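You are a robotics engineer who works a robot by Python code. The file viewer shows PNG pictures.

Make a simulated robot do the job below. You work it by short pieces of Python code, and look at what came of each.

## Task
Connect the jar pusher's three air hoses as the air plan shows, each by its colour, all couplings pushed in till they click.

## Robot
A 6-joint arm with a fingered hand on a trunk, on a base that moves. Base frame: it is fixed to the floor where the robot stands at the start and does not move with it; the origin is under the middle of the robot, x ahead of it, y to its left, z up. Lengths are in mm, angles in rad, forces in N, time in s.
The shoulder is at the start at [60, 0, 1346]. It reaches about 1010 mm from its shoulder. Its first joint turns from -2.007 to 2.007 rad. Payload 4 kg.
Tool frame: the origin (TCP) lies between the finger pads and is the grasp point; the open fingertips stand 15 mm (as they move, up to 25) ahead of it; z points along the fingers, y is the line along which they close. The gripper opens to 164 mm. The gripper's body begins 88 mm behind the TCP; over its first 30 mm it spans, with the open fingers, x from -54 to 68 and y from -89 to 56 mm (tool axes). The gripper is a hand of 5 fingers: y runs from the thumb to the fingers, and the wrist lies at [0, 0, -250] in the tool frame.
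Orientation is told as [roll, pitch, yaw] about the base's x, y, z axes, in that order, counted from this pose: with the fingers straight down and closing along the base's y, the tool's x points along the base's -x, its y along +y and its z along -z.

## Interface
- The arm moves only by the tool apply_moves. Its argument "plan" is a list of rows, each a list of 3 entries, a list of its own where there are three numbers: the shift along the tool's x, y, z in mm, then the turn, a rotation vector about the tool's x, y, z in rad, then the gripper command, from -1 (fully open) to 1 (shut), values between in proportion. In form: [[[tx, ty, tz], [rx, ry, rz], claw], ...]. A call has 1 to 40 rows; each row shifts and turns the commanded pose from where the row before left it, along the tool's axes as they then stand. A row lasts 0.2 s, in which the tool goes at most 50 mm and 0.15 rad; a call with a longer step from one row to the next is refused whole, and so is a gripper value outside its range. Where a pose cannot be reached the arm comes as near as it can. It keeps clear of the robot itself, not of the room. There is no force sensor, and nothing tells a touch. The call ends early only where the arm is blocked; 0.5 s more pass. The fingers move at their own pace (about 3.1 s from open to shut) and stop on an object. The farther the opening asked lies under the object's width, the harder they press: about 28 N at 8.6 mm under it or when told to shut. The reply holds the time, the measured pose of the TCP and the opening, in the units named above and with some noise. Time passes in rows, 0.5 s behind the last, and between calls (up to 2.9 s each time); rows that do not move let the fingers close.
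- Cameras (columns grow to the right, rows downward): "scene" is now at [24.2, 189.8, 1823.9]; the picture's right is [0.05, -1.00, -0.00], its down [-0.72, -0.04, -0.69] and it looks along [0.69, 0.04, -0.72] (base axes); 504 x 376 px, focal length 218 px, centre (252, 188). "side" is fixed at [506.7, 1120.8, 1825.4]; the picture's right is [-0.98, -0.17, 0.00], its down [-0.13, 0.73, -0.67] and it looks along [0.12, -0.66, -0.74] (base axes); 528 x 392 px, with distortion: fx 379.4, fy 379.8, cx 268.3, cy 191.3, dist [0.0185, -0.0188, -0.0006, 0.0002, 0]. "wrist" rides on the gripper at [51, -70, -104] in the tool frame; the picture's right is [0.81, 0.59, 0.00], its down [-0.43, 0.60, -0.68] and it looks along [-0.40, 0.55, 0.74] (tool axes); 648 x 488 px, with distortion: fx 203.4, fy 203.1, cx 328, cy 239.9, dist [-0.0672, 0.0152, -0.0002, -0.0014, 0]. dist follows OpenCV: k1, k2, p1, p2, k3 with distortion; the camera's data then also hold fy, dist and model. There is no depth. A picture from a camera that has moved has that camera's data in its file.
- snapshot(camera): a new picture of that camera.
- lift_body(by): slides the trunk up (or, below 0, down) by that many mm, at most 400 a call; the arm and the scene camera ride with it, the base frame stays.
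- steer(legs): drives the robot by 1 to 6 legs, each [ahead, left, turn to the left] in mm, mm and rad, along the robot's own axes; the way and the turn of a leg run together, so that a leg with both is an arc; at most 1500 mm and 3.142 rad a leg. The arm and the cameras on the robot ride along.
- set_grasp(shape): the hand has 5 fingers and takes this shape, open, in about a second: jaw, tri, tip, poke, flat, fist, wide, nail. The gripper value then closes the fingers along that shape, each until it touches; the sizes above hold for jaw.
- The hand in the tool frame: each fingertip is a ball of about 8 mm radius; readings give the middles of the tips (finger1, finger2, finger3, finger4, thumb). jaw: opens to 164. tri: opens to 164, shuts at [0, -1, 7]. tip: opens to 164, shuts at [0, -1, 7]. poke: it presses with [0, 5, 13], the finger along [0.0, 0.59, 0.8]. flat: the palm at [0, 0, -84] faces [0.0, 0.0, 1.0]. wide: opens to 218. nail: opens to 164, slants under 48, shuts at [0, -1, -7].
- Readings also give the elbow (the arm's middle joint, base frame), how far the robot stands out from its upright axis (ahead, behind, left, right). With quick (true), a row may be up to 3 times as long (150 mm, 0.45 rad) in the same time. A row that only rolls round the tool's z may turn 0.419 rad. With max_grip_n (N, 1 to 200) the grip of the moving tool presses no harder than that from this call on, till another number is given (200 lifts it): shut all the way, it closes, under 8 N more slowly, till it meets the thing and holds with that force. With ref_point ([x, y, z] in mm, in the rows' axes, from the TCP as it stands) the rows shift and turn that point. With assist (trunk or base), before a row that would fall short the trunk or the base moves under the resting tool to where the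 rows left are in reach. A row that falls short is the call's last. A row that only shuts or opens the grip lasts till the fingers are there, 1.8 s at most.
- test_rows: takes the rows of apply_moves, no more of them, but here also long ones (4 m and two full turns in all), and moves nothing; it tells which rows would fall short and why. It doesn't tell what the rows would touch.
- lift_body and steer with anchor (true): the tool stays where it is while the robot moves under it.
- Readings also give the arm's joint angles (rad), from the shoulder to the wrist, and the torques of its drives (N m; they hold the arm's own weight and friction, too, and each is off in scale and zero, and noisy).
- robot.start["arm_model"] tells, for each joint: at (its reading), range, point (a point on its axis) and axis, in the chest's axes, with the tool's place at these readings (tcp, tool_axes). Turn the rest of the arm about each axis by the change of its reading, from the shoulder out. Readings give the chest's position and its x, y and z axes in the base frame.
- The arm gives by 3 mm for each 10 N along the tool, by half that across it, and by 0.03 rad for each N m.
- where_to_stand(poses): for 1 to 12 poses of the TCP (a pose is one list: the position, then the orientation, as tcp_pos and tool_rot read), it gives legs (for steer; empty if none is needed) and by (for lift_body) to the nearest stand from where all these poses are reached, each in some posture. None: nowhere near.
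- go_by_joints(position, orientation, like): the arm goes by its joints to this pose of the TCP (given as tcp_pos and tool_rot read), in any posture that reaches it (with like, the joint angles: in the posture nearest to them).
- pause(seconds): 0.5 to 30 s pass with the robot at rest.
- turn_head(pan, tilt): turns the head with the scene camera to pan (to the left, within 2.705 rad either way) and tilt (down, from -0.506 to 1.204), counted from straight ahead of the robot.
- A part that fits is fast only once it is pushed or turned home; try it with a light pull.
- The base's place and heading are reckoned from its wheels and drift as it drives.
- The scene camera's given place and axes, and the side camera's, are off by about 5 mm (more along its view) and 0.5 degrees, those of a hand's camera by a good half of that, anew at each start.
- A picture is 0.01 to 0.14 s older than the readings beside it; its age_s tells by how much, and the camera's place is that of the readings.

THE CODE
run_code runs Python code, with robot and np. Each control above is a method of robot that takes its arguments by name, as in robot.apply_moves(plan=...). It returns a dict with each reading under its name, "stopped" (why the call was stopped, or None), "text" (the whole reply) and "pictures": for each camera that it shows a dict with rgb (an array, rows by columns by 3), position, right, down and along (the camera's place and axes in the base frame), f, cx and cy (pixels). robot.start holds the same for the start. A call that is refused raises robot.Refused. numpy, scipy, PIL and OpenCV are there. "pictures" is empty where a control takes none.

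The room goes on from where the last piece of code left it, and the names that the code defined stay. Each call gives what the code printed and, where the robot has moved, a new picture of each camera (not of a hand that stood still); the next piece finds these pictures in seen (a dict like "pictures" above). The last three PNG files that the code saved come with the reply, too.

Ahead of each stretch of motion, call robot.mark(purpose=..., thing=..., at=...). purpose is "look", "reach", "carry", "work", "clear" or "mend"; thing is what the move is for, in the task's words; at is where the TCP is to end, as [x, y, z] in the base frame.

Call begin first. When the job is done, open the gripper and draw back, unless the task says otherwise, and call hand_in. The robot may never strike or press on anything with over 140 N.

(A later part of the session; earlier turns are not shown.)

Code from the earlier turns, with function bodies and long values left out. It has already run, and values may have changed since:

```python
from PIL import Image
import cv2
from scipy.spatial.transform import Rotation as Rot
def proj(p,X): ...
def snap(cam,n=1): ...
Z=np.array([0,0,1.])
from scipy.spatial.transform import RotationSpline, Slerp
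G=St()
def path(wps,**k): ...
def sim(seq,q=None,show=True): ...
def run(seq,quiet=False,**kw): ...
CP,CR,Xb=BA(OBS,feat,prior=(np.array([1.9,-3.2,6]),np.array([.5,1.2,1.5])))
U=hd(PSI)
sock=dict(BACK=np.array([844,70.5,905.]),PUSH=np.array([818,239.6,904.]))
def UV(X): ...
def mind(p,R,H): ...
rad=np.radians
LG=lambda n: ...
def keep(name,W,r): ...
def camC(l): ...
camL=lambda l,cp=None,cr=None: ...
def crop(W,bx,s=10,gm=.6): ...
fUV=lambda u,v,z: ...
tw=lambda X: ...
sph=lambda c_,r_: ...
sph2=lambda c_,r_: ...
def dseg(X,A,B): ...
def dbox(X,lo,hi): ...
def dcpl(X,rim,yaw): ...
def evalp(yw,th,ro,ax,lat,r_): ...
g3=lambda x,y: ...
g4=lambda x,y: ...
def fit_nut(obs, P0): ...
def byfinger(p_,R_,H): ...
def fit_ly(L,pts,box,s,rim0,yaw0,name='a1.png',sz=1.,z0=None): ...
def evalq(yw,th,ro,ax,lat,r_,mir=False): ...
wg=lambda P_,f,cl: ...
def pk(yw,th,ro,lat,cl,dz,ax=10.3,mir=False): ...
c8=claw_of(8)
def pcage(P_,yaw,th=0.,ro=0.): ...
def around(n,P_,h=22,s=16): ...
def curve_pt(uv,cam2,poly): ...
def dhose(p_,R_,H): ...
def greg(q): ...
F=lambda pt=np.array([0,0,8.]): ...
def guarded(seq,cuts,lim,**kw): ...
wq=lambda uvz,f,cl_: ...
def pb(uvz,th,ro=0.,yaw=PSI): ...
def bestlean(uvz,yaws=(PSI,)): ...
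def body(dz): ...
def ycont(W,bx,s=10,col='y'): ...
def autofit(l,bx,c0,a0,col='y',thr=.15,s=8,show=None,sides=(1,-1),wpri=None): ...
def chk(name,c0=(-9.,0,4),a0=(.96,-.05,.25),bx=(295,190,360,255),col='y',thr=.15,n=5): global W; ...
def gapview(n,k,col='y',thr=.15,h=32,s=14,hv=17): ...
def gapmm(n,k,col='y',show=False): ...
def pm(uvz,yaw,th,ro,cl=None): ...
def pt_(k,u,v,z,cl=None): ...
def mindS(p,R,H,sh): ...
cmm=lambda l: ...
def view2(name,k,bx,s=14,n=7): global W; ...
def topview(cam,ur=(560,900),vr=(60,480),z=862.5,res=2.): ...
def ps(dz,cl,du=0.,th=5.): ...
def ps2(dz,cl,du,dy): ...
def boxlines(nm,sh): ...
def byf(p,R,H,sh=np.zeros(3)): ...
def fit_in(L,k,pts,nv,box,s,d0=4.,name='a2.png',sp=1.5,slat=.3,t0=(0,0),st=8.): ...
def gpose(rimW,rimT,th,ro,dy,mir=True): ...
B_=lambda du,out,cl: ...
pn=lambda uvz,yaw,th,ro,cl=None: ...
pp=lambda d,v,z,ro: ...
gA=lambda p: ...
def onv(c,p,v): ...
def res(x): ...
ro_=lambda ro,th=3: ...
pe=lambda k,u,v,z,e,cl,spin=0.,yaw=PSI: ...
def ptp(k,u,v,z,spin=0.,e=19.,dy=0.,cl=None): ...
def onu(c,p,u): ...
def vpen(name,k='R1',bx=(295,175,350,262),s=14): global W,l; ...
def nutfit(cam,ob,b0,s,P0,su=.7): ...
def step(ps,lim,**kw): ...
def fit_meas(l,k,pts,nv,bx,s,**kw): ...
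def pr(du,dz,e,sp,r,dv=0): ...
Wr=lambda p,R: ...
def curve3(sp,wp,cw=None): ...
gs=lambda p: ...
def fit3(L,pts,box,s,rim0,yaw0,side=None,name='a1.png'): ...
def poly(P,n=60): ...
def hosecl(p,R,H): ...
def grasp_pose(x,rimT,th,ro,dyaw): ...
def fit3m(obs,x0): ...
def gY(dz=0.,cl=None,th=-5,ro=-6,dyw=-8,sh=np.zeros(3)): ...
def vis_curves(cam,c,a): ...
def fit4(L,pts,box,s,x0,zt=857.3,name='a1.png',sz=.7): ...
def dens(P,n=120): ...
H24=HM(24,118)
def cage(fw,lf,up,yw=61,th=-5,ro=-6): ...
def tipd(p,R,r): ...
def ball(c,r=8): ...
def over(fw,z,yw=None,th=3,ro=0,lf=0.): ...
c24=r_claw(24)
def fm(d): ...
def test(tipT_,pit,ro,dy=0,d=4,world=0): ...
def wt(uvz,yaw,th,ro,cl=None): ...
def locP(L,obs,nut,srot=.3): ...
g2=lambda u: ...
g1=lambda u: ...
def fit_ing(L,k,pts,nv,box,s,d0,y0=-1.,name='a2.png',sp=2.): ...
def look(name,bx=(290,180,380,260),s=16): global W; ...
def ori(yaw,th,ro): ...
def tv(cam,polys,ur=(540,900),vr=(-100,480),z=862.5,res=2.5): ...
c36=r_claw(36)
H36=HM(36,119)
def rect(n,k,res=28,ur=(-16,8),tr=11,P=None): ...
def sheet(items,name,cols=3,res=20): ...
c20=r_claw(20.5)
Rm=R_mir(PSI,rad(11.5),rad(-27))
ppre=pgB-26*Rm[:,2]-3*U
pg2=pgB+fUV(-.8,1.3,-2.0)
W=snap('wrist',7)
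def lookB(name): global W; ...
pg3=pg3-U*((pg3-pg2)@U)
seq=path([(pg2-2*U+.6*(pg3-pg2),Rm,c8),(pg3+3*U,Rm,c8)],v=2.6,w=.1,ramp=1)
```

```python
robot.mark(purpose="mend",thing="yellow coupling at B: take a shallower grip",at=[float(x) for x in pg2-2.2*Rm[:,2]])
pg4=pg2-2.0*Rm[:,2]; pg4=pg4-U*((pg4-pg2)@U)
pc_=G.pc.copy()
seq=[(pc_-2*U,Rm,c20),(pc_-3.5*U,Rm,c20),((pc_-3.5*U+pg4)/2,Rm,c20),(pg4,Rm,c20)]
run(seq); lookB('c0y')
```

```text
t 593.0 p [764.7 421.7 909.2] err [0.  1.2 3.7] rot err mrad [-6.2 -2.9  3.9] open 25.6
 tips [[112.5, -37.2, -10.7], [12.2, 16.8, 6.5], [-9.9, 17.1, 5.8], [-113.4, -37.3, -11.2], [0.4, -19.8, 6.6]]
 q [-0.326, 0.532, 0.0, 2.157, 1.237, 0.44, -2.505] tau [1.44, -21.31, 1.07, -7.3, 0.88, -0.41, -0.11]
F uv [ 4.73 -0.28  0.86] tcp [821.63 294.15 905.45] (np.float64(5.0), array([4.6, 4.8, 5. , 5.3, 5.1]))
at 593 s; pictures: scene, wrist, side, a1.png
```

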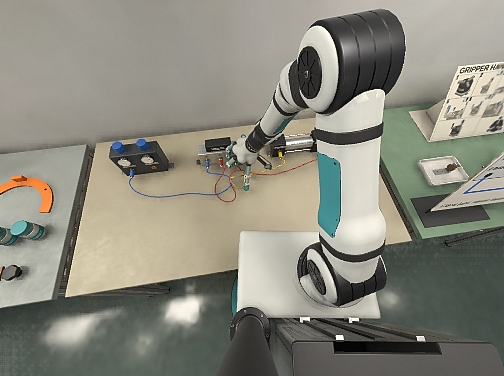

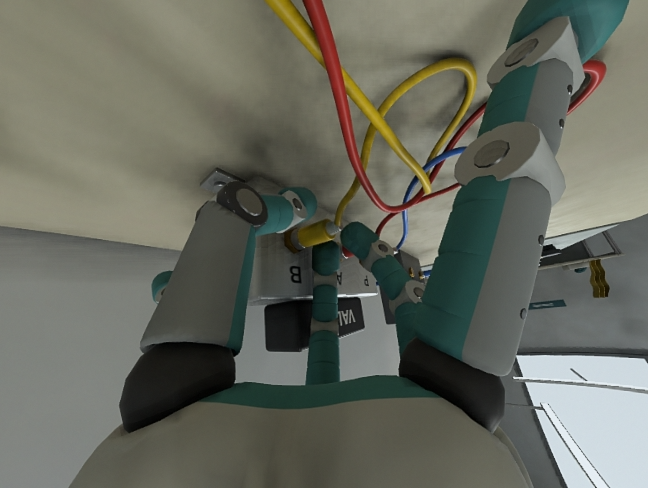

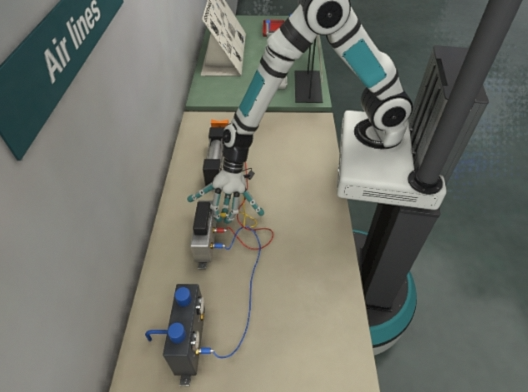

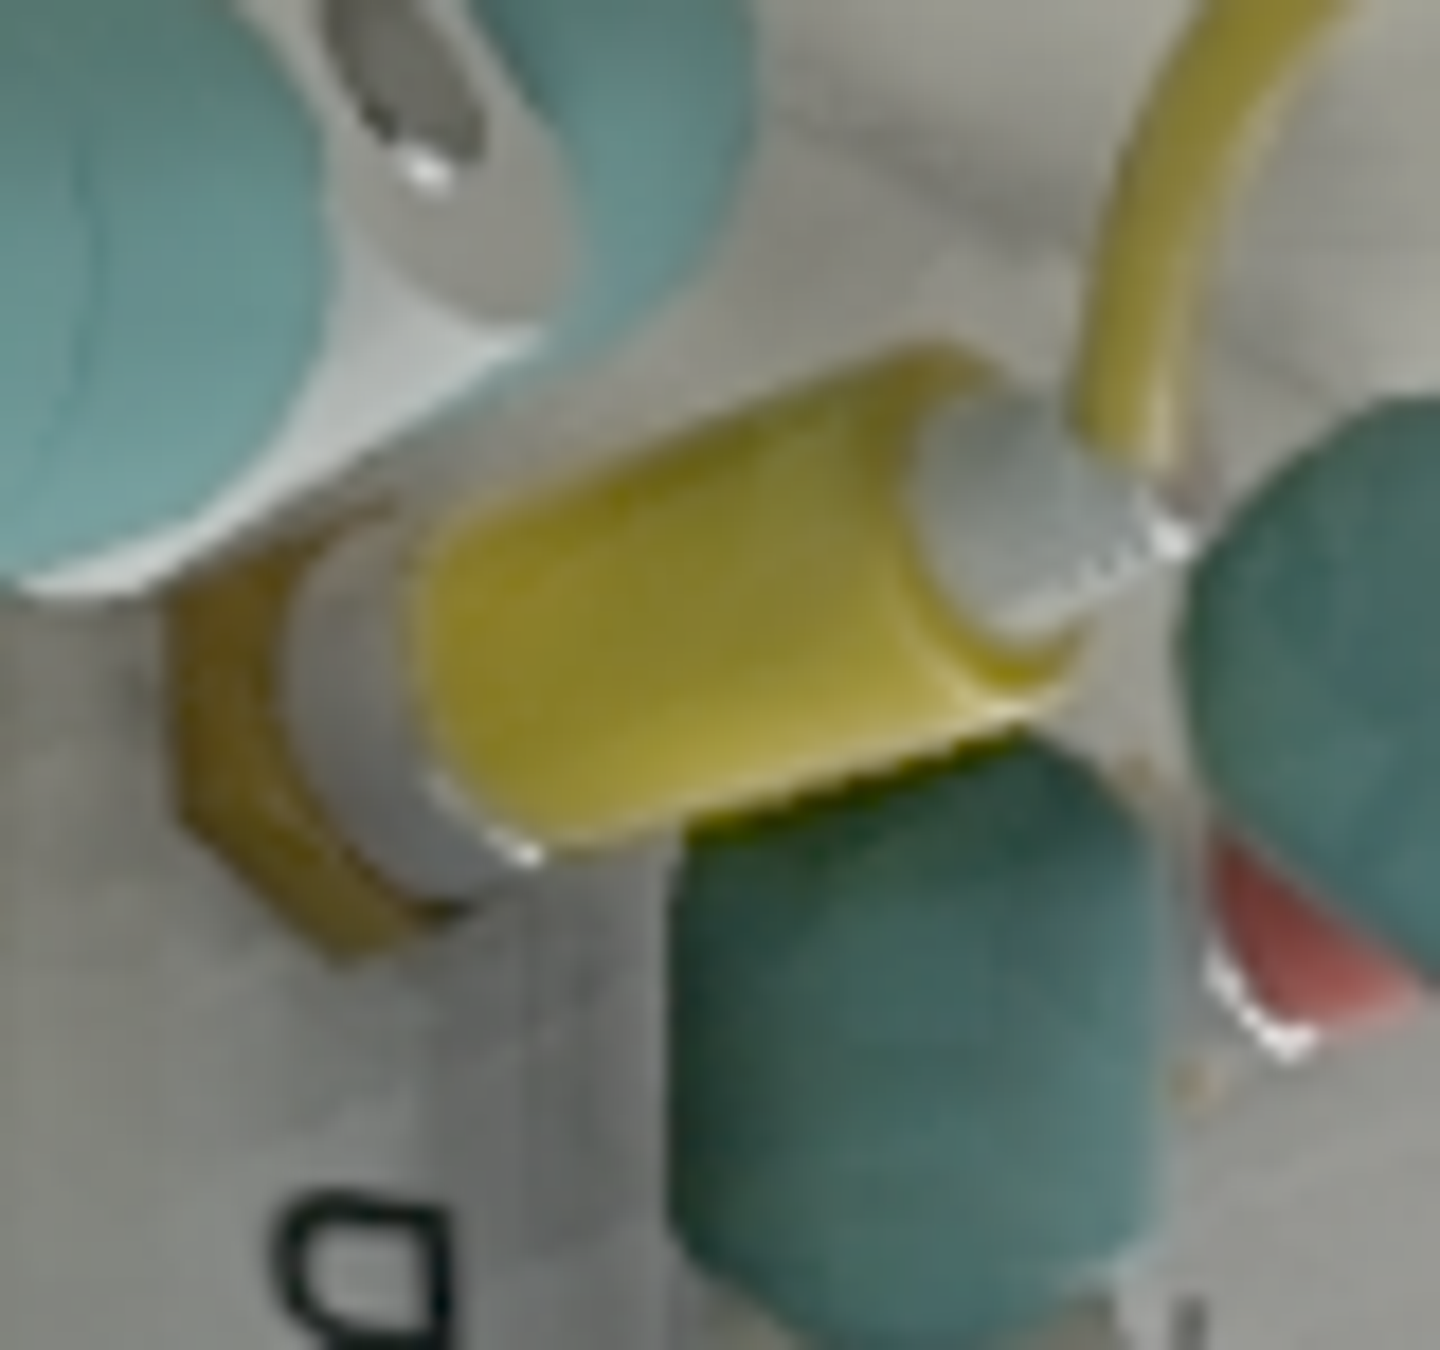

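```python
def up(n,bx,s=8): return crop(LG(n)['W'],bx,s,.5).astype(np.float32)
def shift(n1,n2,roi,bx=(275,200,355,290),s=8,m=7):
    A=up(n1,bx,s); B_=up(n2,bx,s); x0,y0,x1,y1=[(roi[i]-bx[i%2])*s for i in range(4)]
    T=A[y0:y1,x0:x1]; xa,ya=max(0,x0-m*s),max(0,y0-m*s); R_=cv2.matchTemplate(B_[ya:y1+m*s,xa:x1+m*s],T,cv2.TM_CCOEFF_NORMED); _,mx,_,loc=cv2.minMaxLoc(R_)
    return np.array([loc[0]+xa-x0,loc[1]+ya-y0])/s,round(mx,3)
for nm,roi in [('letter',(287,264,305,286)),('nut',(282,238,289,252)),('sleeve front',(294,232,306,246)),('rim',(321,221,334,238))]: print(nm,shift('c0u','c0y',roi))
cm=camL(LG('c0y')); print('px per mm along U',proj(cm,sock['B']-5*U)-proj(cm,sock['B']-4*U))
Image.fromarray(np.vstack([crop(LG(n_)['W'],(278,212,350,258),16,.5) for n_ in('c0u','c0y')])).save('a1.png')
```

```text
letter (array([ 0., -1.]), 0.996)
nut (array([ 0., -1.]), 0.997)
sleeve front (array([ 0.5 , -0.38]), 0.983)
rim (array([0.62, 1.  ]), 0.979)
px per mm along U [ 1.06 -0.43]
at 593 s; pictures: a1.png
```

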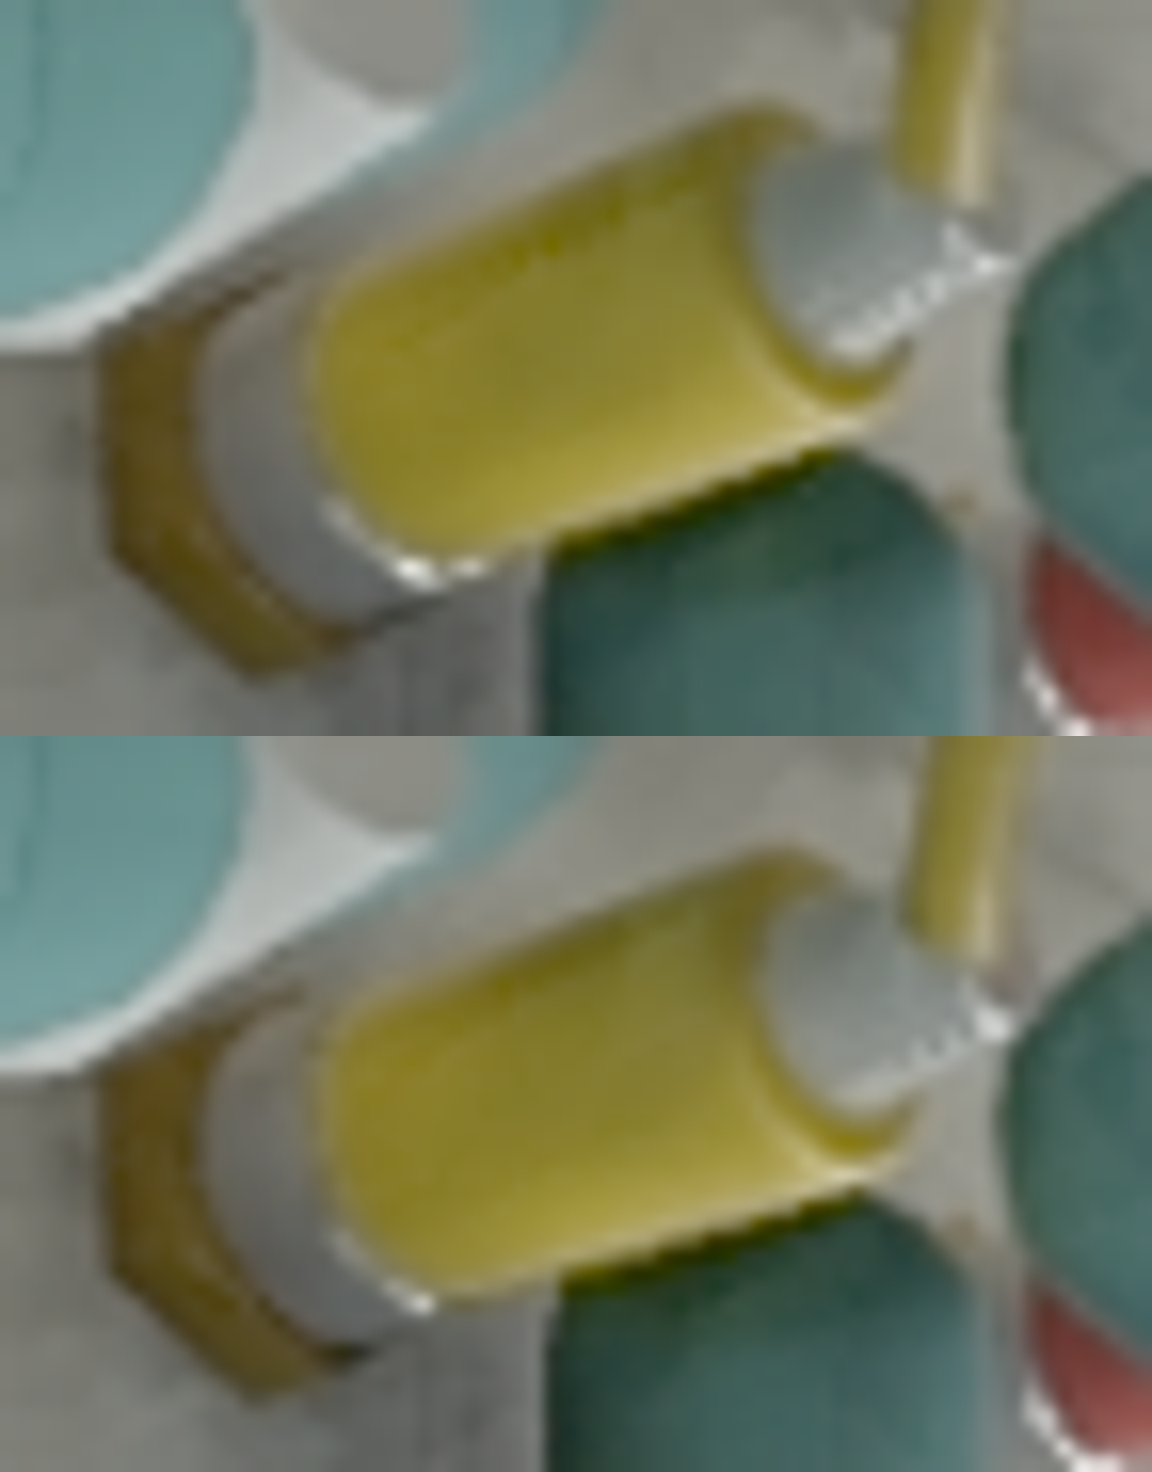

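```python
pg5=pg4-2.0*Rm[:,2]; pg5=pg5-U*((pg5-pg4)@U)
robot.mark(purpose="work",thing="press the yellow coupling flush in valve port B",at=[float(x) for x in pg5+4*U])
seq=[(pg5,Rm,c20),(pg5+.5*U,Rm,c8),(pg5+1*U,Rm,c8),(pg5+1*U,Rm,c8),(pg5+1.5*U,Rm,c8),(pg5+4*U+.5*Rm[:,2],Rm,c8),(pg5+7*U+1*Rm[:,2],Rm,c8),(pg5+9*U+1.3*Rm[:,2],Rm,c8)]
run(seq,max_grip_n=24); lookB('c0z')
for nm,roi in [('letter',(287,264,305,286)),('nut',(283,246,296,256)),('rim',(321,226,334,238))]: print(nm,shift('c0u','c0z',roi))
```

```text
t 595.5 p [768.7 420.2 908.7] err [-5.2 -1.5  2.6] rot err mrad [-5.6  3.2  2.1] open 15.7
 tips [[101.4, -32.3, 0.6], [7.8, 10.0, 4.7], [-5.3, 10.1, 3.8], [-89.4, -28.8, 4.9], [0.1, -12.2, 4.6]]
 q [-0.323, 0.543, 0.0, 2.138, 1.21, 0.449, -2.475] tau [2.95, -24.28, 0.99, -13.93, 1.67, -1.94, -0.18]
F uv [15.28 -1.2   0.79] tcp [830.89 293.84 906.06] (np.float64(4.45), array([8.1, 4.7, 4.5, 4.3, 4.1]))
letter (array([ 4.75, -3.12]), 0.966)
nut (array([ 5.12, -2.62]), 0.972)
rim (array([ 4.75, -0.25]), 0.924)
at 596 s; pictures: scene, wrist, side, a1.png
```

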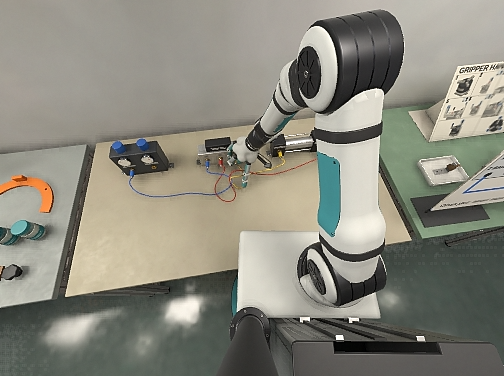

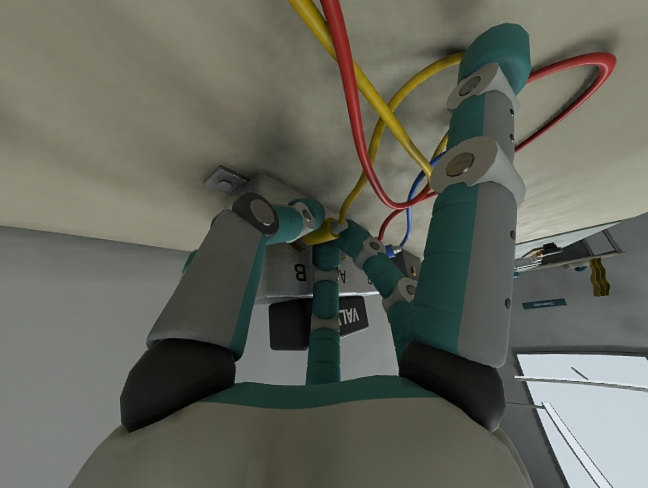

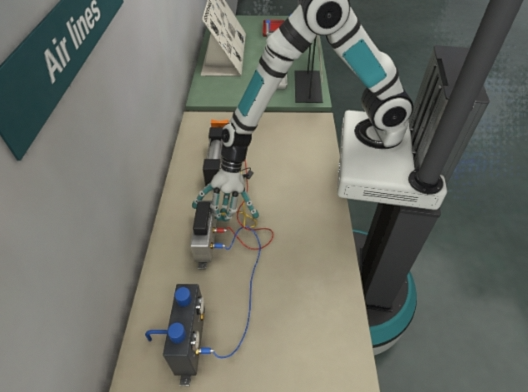

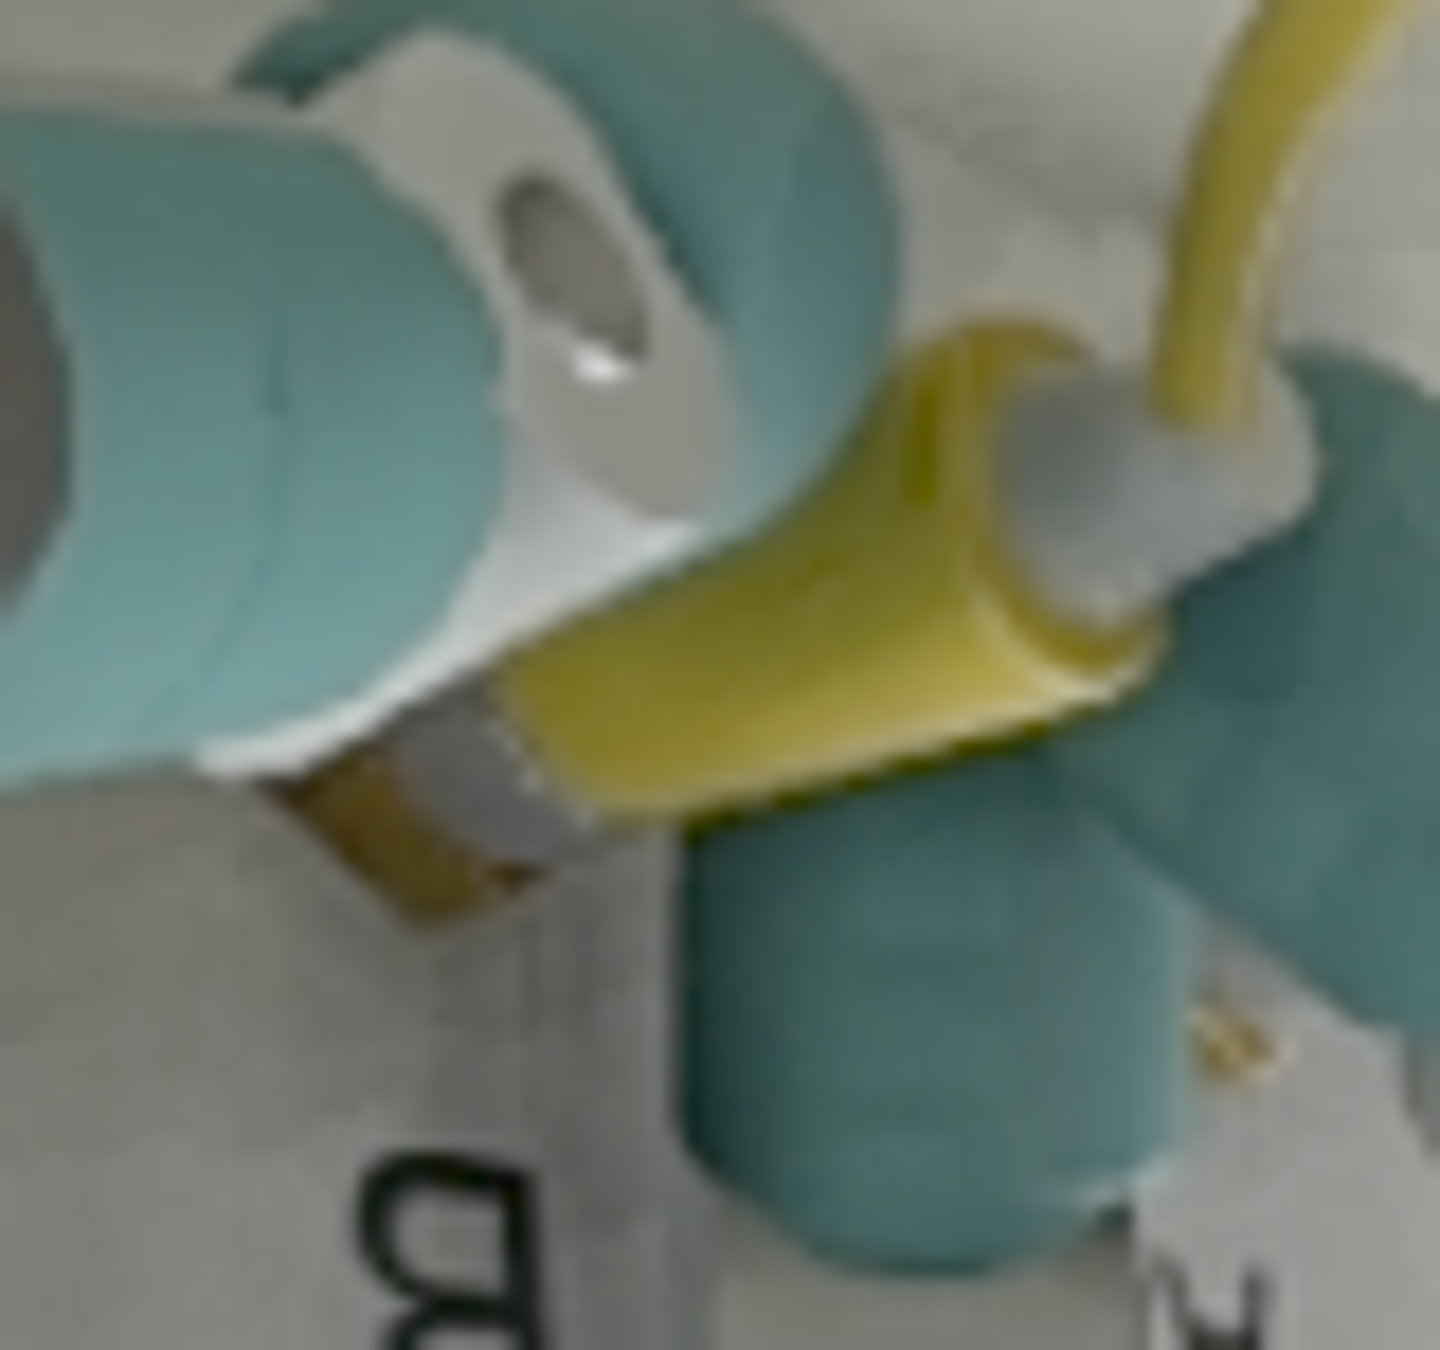

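```python
seq=path([(G.pc+4.5*U+.7*(Rm[:,2]-U*(Rm[:,2]@U)),Rm,c8)],v=2,w=.1,ramp=1)
run(seq); lookB('c1a')
for nm,roi in [('letter',(293,262,308,283)),('nut',(289,243,301,253)),('front',(300,239,309,246)),('rim',(327,226,339,238))]: print(nm,shift('c0z','c1a',roi))
```

```text
t 596.5 p [769.6 421.  909.6] err [-8.7 -1.7  4.1] rot err mrad [-2.6  1.4  4.7] open 15.4
 tips [[100.3, -32.3, 0.1], [10.3, 10.1, 4.6], [-3.1, 10.1, 3.8], [-89.4, -28.8, 4.9], [0.1, -12.2, 4.6]]
 q [-0.321, 0.548, 0.0, 2.131, 1.208, 0.45, -2.477] tau [3.82, -25.79, 0.94, -17.03, 2.43, -2.66, -0.17]
F uv [21.74 -0.69  0.12] tcp [835.39 294.15 905.45] (np.float64(4.8), array([7.2, 5.1, 4.8, 4.5, 4.6]))
letter (array([1.75, 0.12]), 0.993)
nut (array([ 1.38, -0.38]), 0.985)
front (array([ 2.  , -0.12]), 0.943)
rim (array([ 1.38, -1.62]), 0.959)
at 597 s; pictures: scene, wrist, side, a1.png
```

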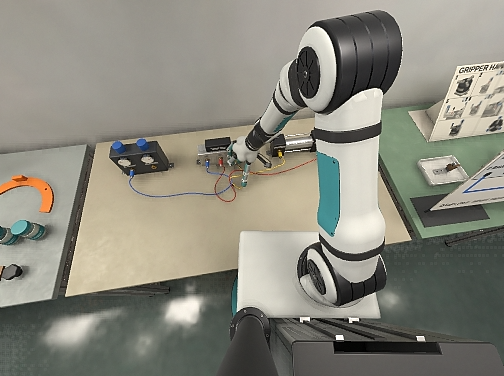

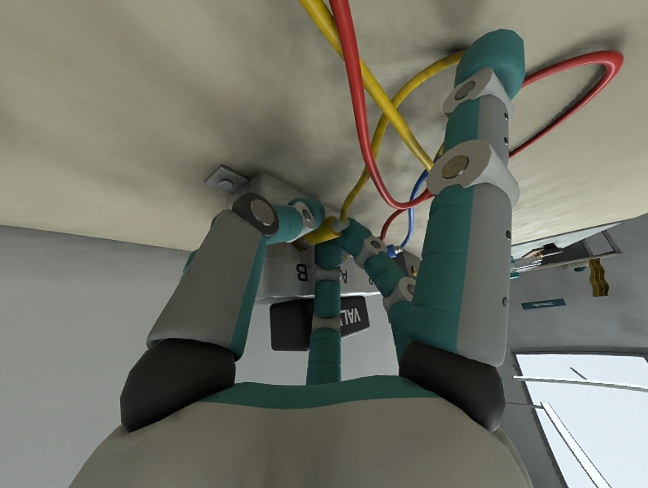

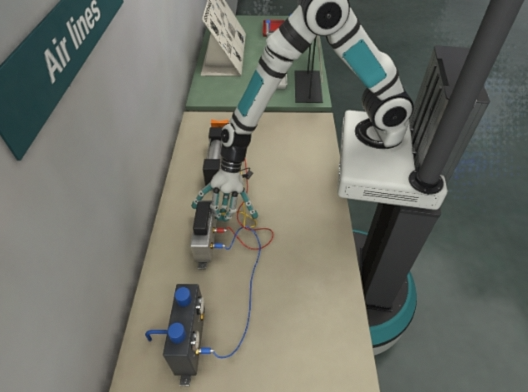

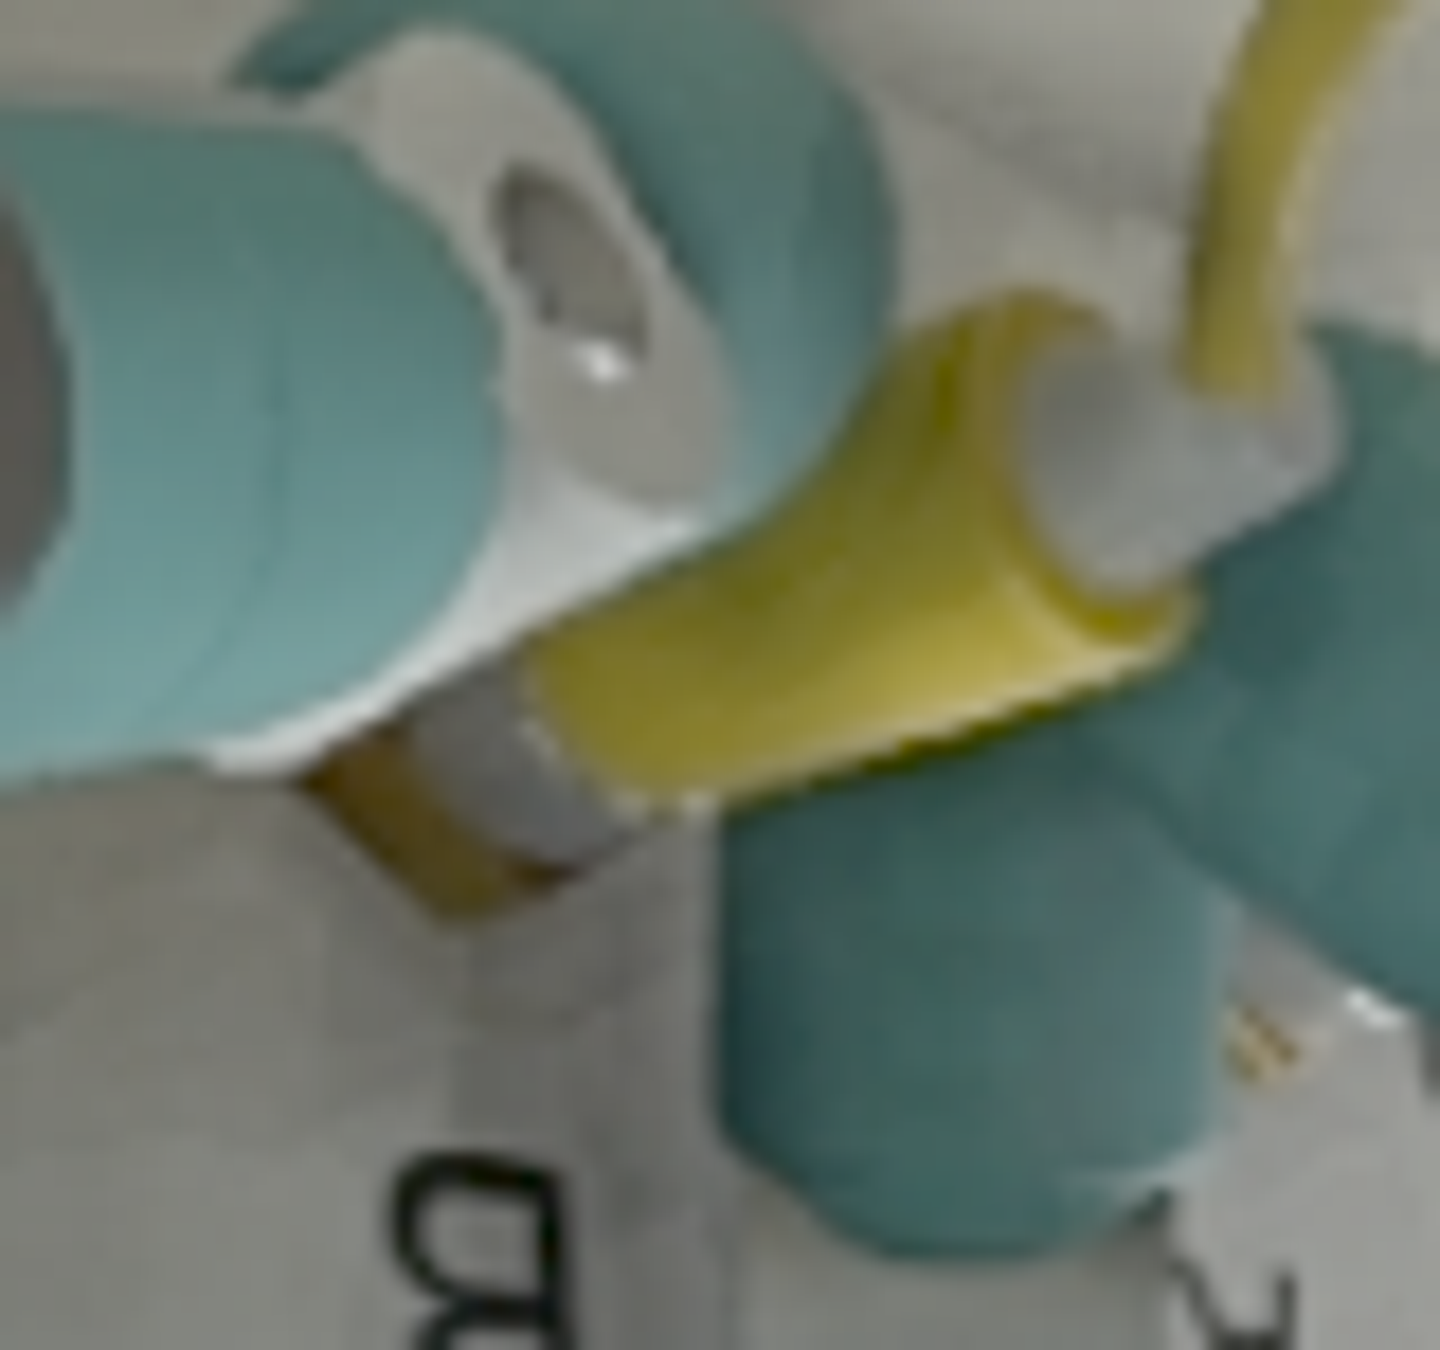

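```python
pc_=G.pc.copy()
robot.mark(purpose="clear",thing="yellow coupling at valve port B",at=[float(x) for x in ppre])
seq=[(pc_-3*U,Rm,c8),(pc_-7*U,Rm,c8),(pc_-11*U,Rm,c8),(pc_-12.5*U,Rm,c20),(pc_-14.5*U,Rm,c20),(pc_-15.5*U,Rm,c20)]
run(seq); lookB('c1b')
for nm,roi in [('letter',(287,264,305,286)),('nut',(282,238,289,252)),('sleeve front',(294,232,306,246)),('rim',(321,221,334,238))]: print(nm,shift('c0u','c1b',roi))
Image.fromarray(np.vstack([crop(LG(n_)['W'],(278,212,350,258),16,.5) for n_ in('c0u','c1b')])).save('a1.png')
```

```text
t 598.2 p [765.3 420.3 908.7] err [2.3 0.  3.2] rot err mrad [-4.4 -0.7  0.3] open 26.0
 tips [[96.2, -30.2, 1.3], [12.6, 13.1, 5.0], [-5.2, 14.3, 4.5], [-91.2, -29.1, 4.4], [0.5, -16.8, 4.6]]
 q [-0.325, 0.529, 0.0, 2.161, 1.241, 0.44, -2.505] tau [0.72, -18.76, 0.79, -4.62, 0.18, 0.22, -0.16]
F uv [-0.41  0.07 -0.44] tcp [819.89 294.15 905.45] (np.float64(4.8), array([5.1, 5. , 4.6, 4.8, 4.6]))
letter (array([ 0.38, -1.88]), 0.982)
nut (array([ 0.62, -1.38]), 0.982)
sleeve front (array([ 0.25, -0.75]), 0.963)
rim (array([-0.75, -0.5 ]), 0.975)
at 598 s; pictures: scene, wrist, side, a1.png
```

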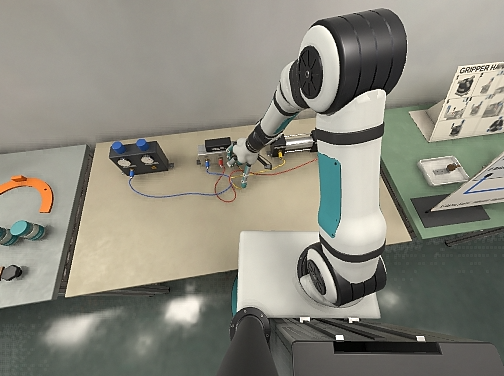

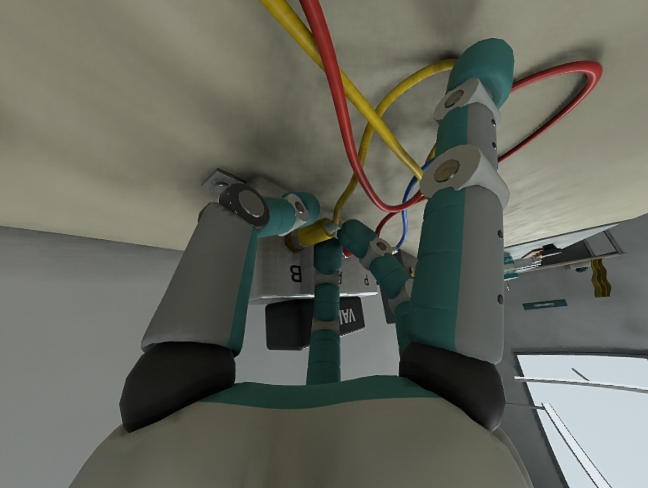

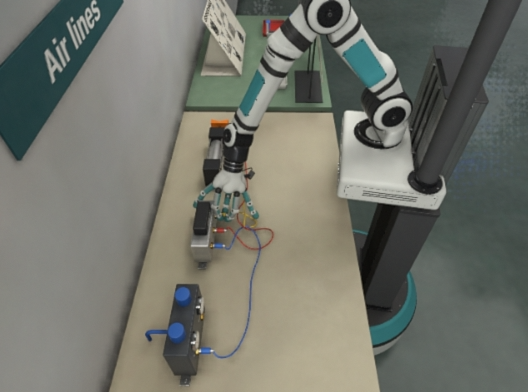

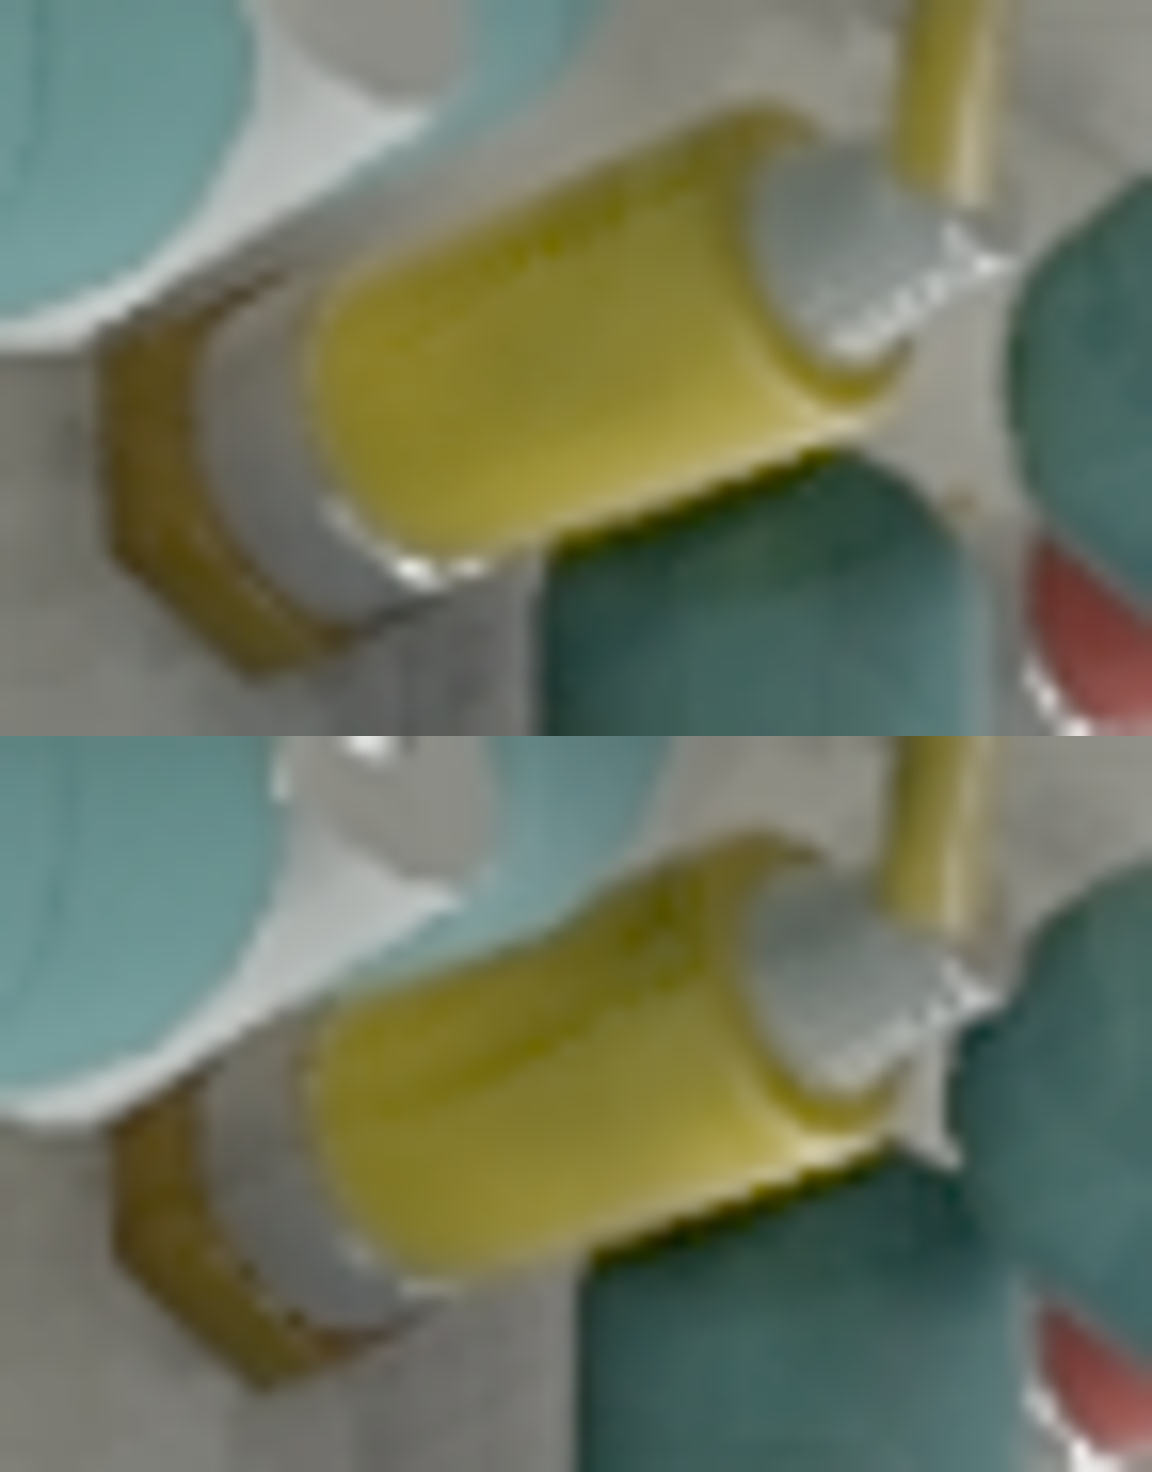

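```python
pc_=G.pc.copy(); Rl=ori(72,0,0); pl=fUV(880,-118,990)
Rmid=Rot.from_rotvec(Z*rad(-15)).as_matrix()@Slerp([0,1],Rot.from_matrix([ori(180,0,0),Rm]))(.55).as_matrix()
wps=[(pc_-10*Rm[:,2]-1.5*U,Rm,c24),(pc_-40*Rm[:,2]-6*U,Rm,c24),(fUV(800,235,985),Rmid,c24),(fUV(815,110,1012),ori(125,0,0),c24),(fUV(855,-40,1005),ori(88,0,0),c24),(pl,Rl,c24)]
seq=path(wps,v=38,w=.135,ramp=4); seq=[(p,R,c24 if i<8 else c36) for i,(p,R,c) in enumerate(seq)]; sim(seq)
print([round(float(mind(p,R,H24 if i<8 else H36)[0])) for i,(p,R,c) in enumerate(seq)])
print([min(v[1] for v in hosecl(p,R,H24).values()) for p,R,c in seq[:8]])
l_=dict(W=W,pc=pl,Rc=Rl); print(UV(pl+Rl@CP),[np.round(proj(camC(l_),sock[k])) for k in('PUSH','BACK')])
```

```text
rows 20 end q [ 0.26  0.61  1.63  0.    0.91 -0.1 ] min margins [1.63 0.56 0.33 1.61 0.51 0.48] max step [0.06 0.07 0.07 0.31 0.06 0.4 ]
[3, 11, 20, 28, 40, 53, 56, 61, 65, 57, 56, 56, 55, 58, 49, 46, 41, 37, 34, 34]
[12.8, 17.9, 23.1, 37.8, 54.2, 65.9, 79.2, 94.3]
[ 831.59  -47.94 1087.1 ] [array([ 1769., -2803.]), array([323.,  97.])]
at 598 s; pictures: none, as the robot has not moved
```

```python
run(seq[:7],quiet=True) if False else None
robot.mark(purpose="clear",thing="yellow coupling at B; on past BACK toward the air plan",at=[float(x) for x in pl])
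run(seq)
W=snap('wrist',1); W=snap('wrist',9); keep('c1c',W,G.r); print(F(),gapmm('c1c','BACK','r'))
Image.fromarray(np.hstack([rect('c1c','BACK',28),rect('c0s','B',28)])).save('a1.png')
S=snap('side',9); Image.fromarray(crop(S,(170,0,350,380),4,.8)).save('a2.png')
Sc=snap('scene',7); Image.fromarray(crop(Sc,(330,60,504,260),7,.8)).save('a3.png')
```

```text
t 602.7 p [888.6  23.6 995.1] err [1.  0.8 5.1] rot err mrad [-5.1 -0.2 -0. ] open 55.0
 tips [[112.5, -35.6, -10.4], [20.8, 29.0, 7.0], [-21.6, 29.4, 6.6], [-112.7, -36.7, -9.8], [-0.4, -36.8, 7.1]]
 q [0.251, 0.595, 0.0, 1.632, -0.005, 0.911, -0.094] tau [0.45, -22.96, 1.11, -7.61, -0.04, -0.07, -0.16]
[-0.55 -0.02  0.42] (np.float64(6.15), array([6. , 6.2, 6.2, 6.3, 6.3]))
at 603 s; pictures: scene, wrist, side, a1.png, a2.png, a3.png
```

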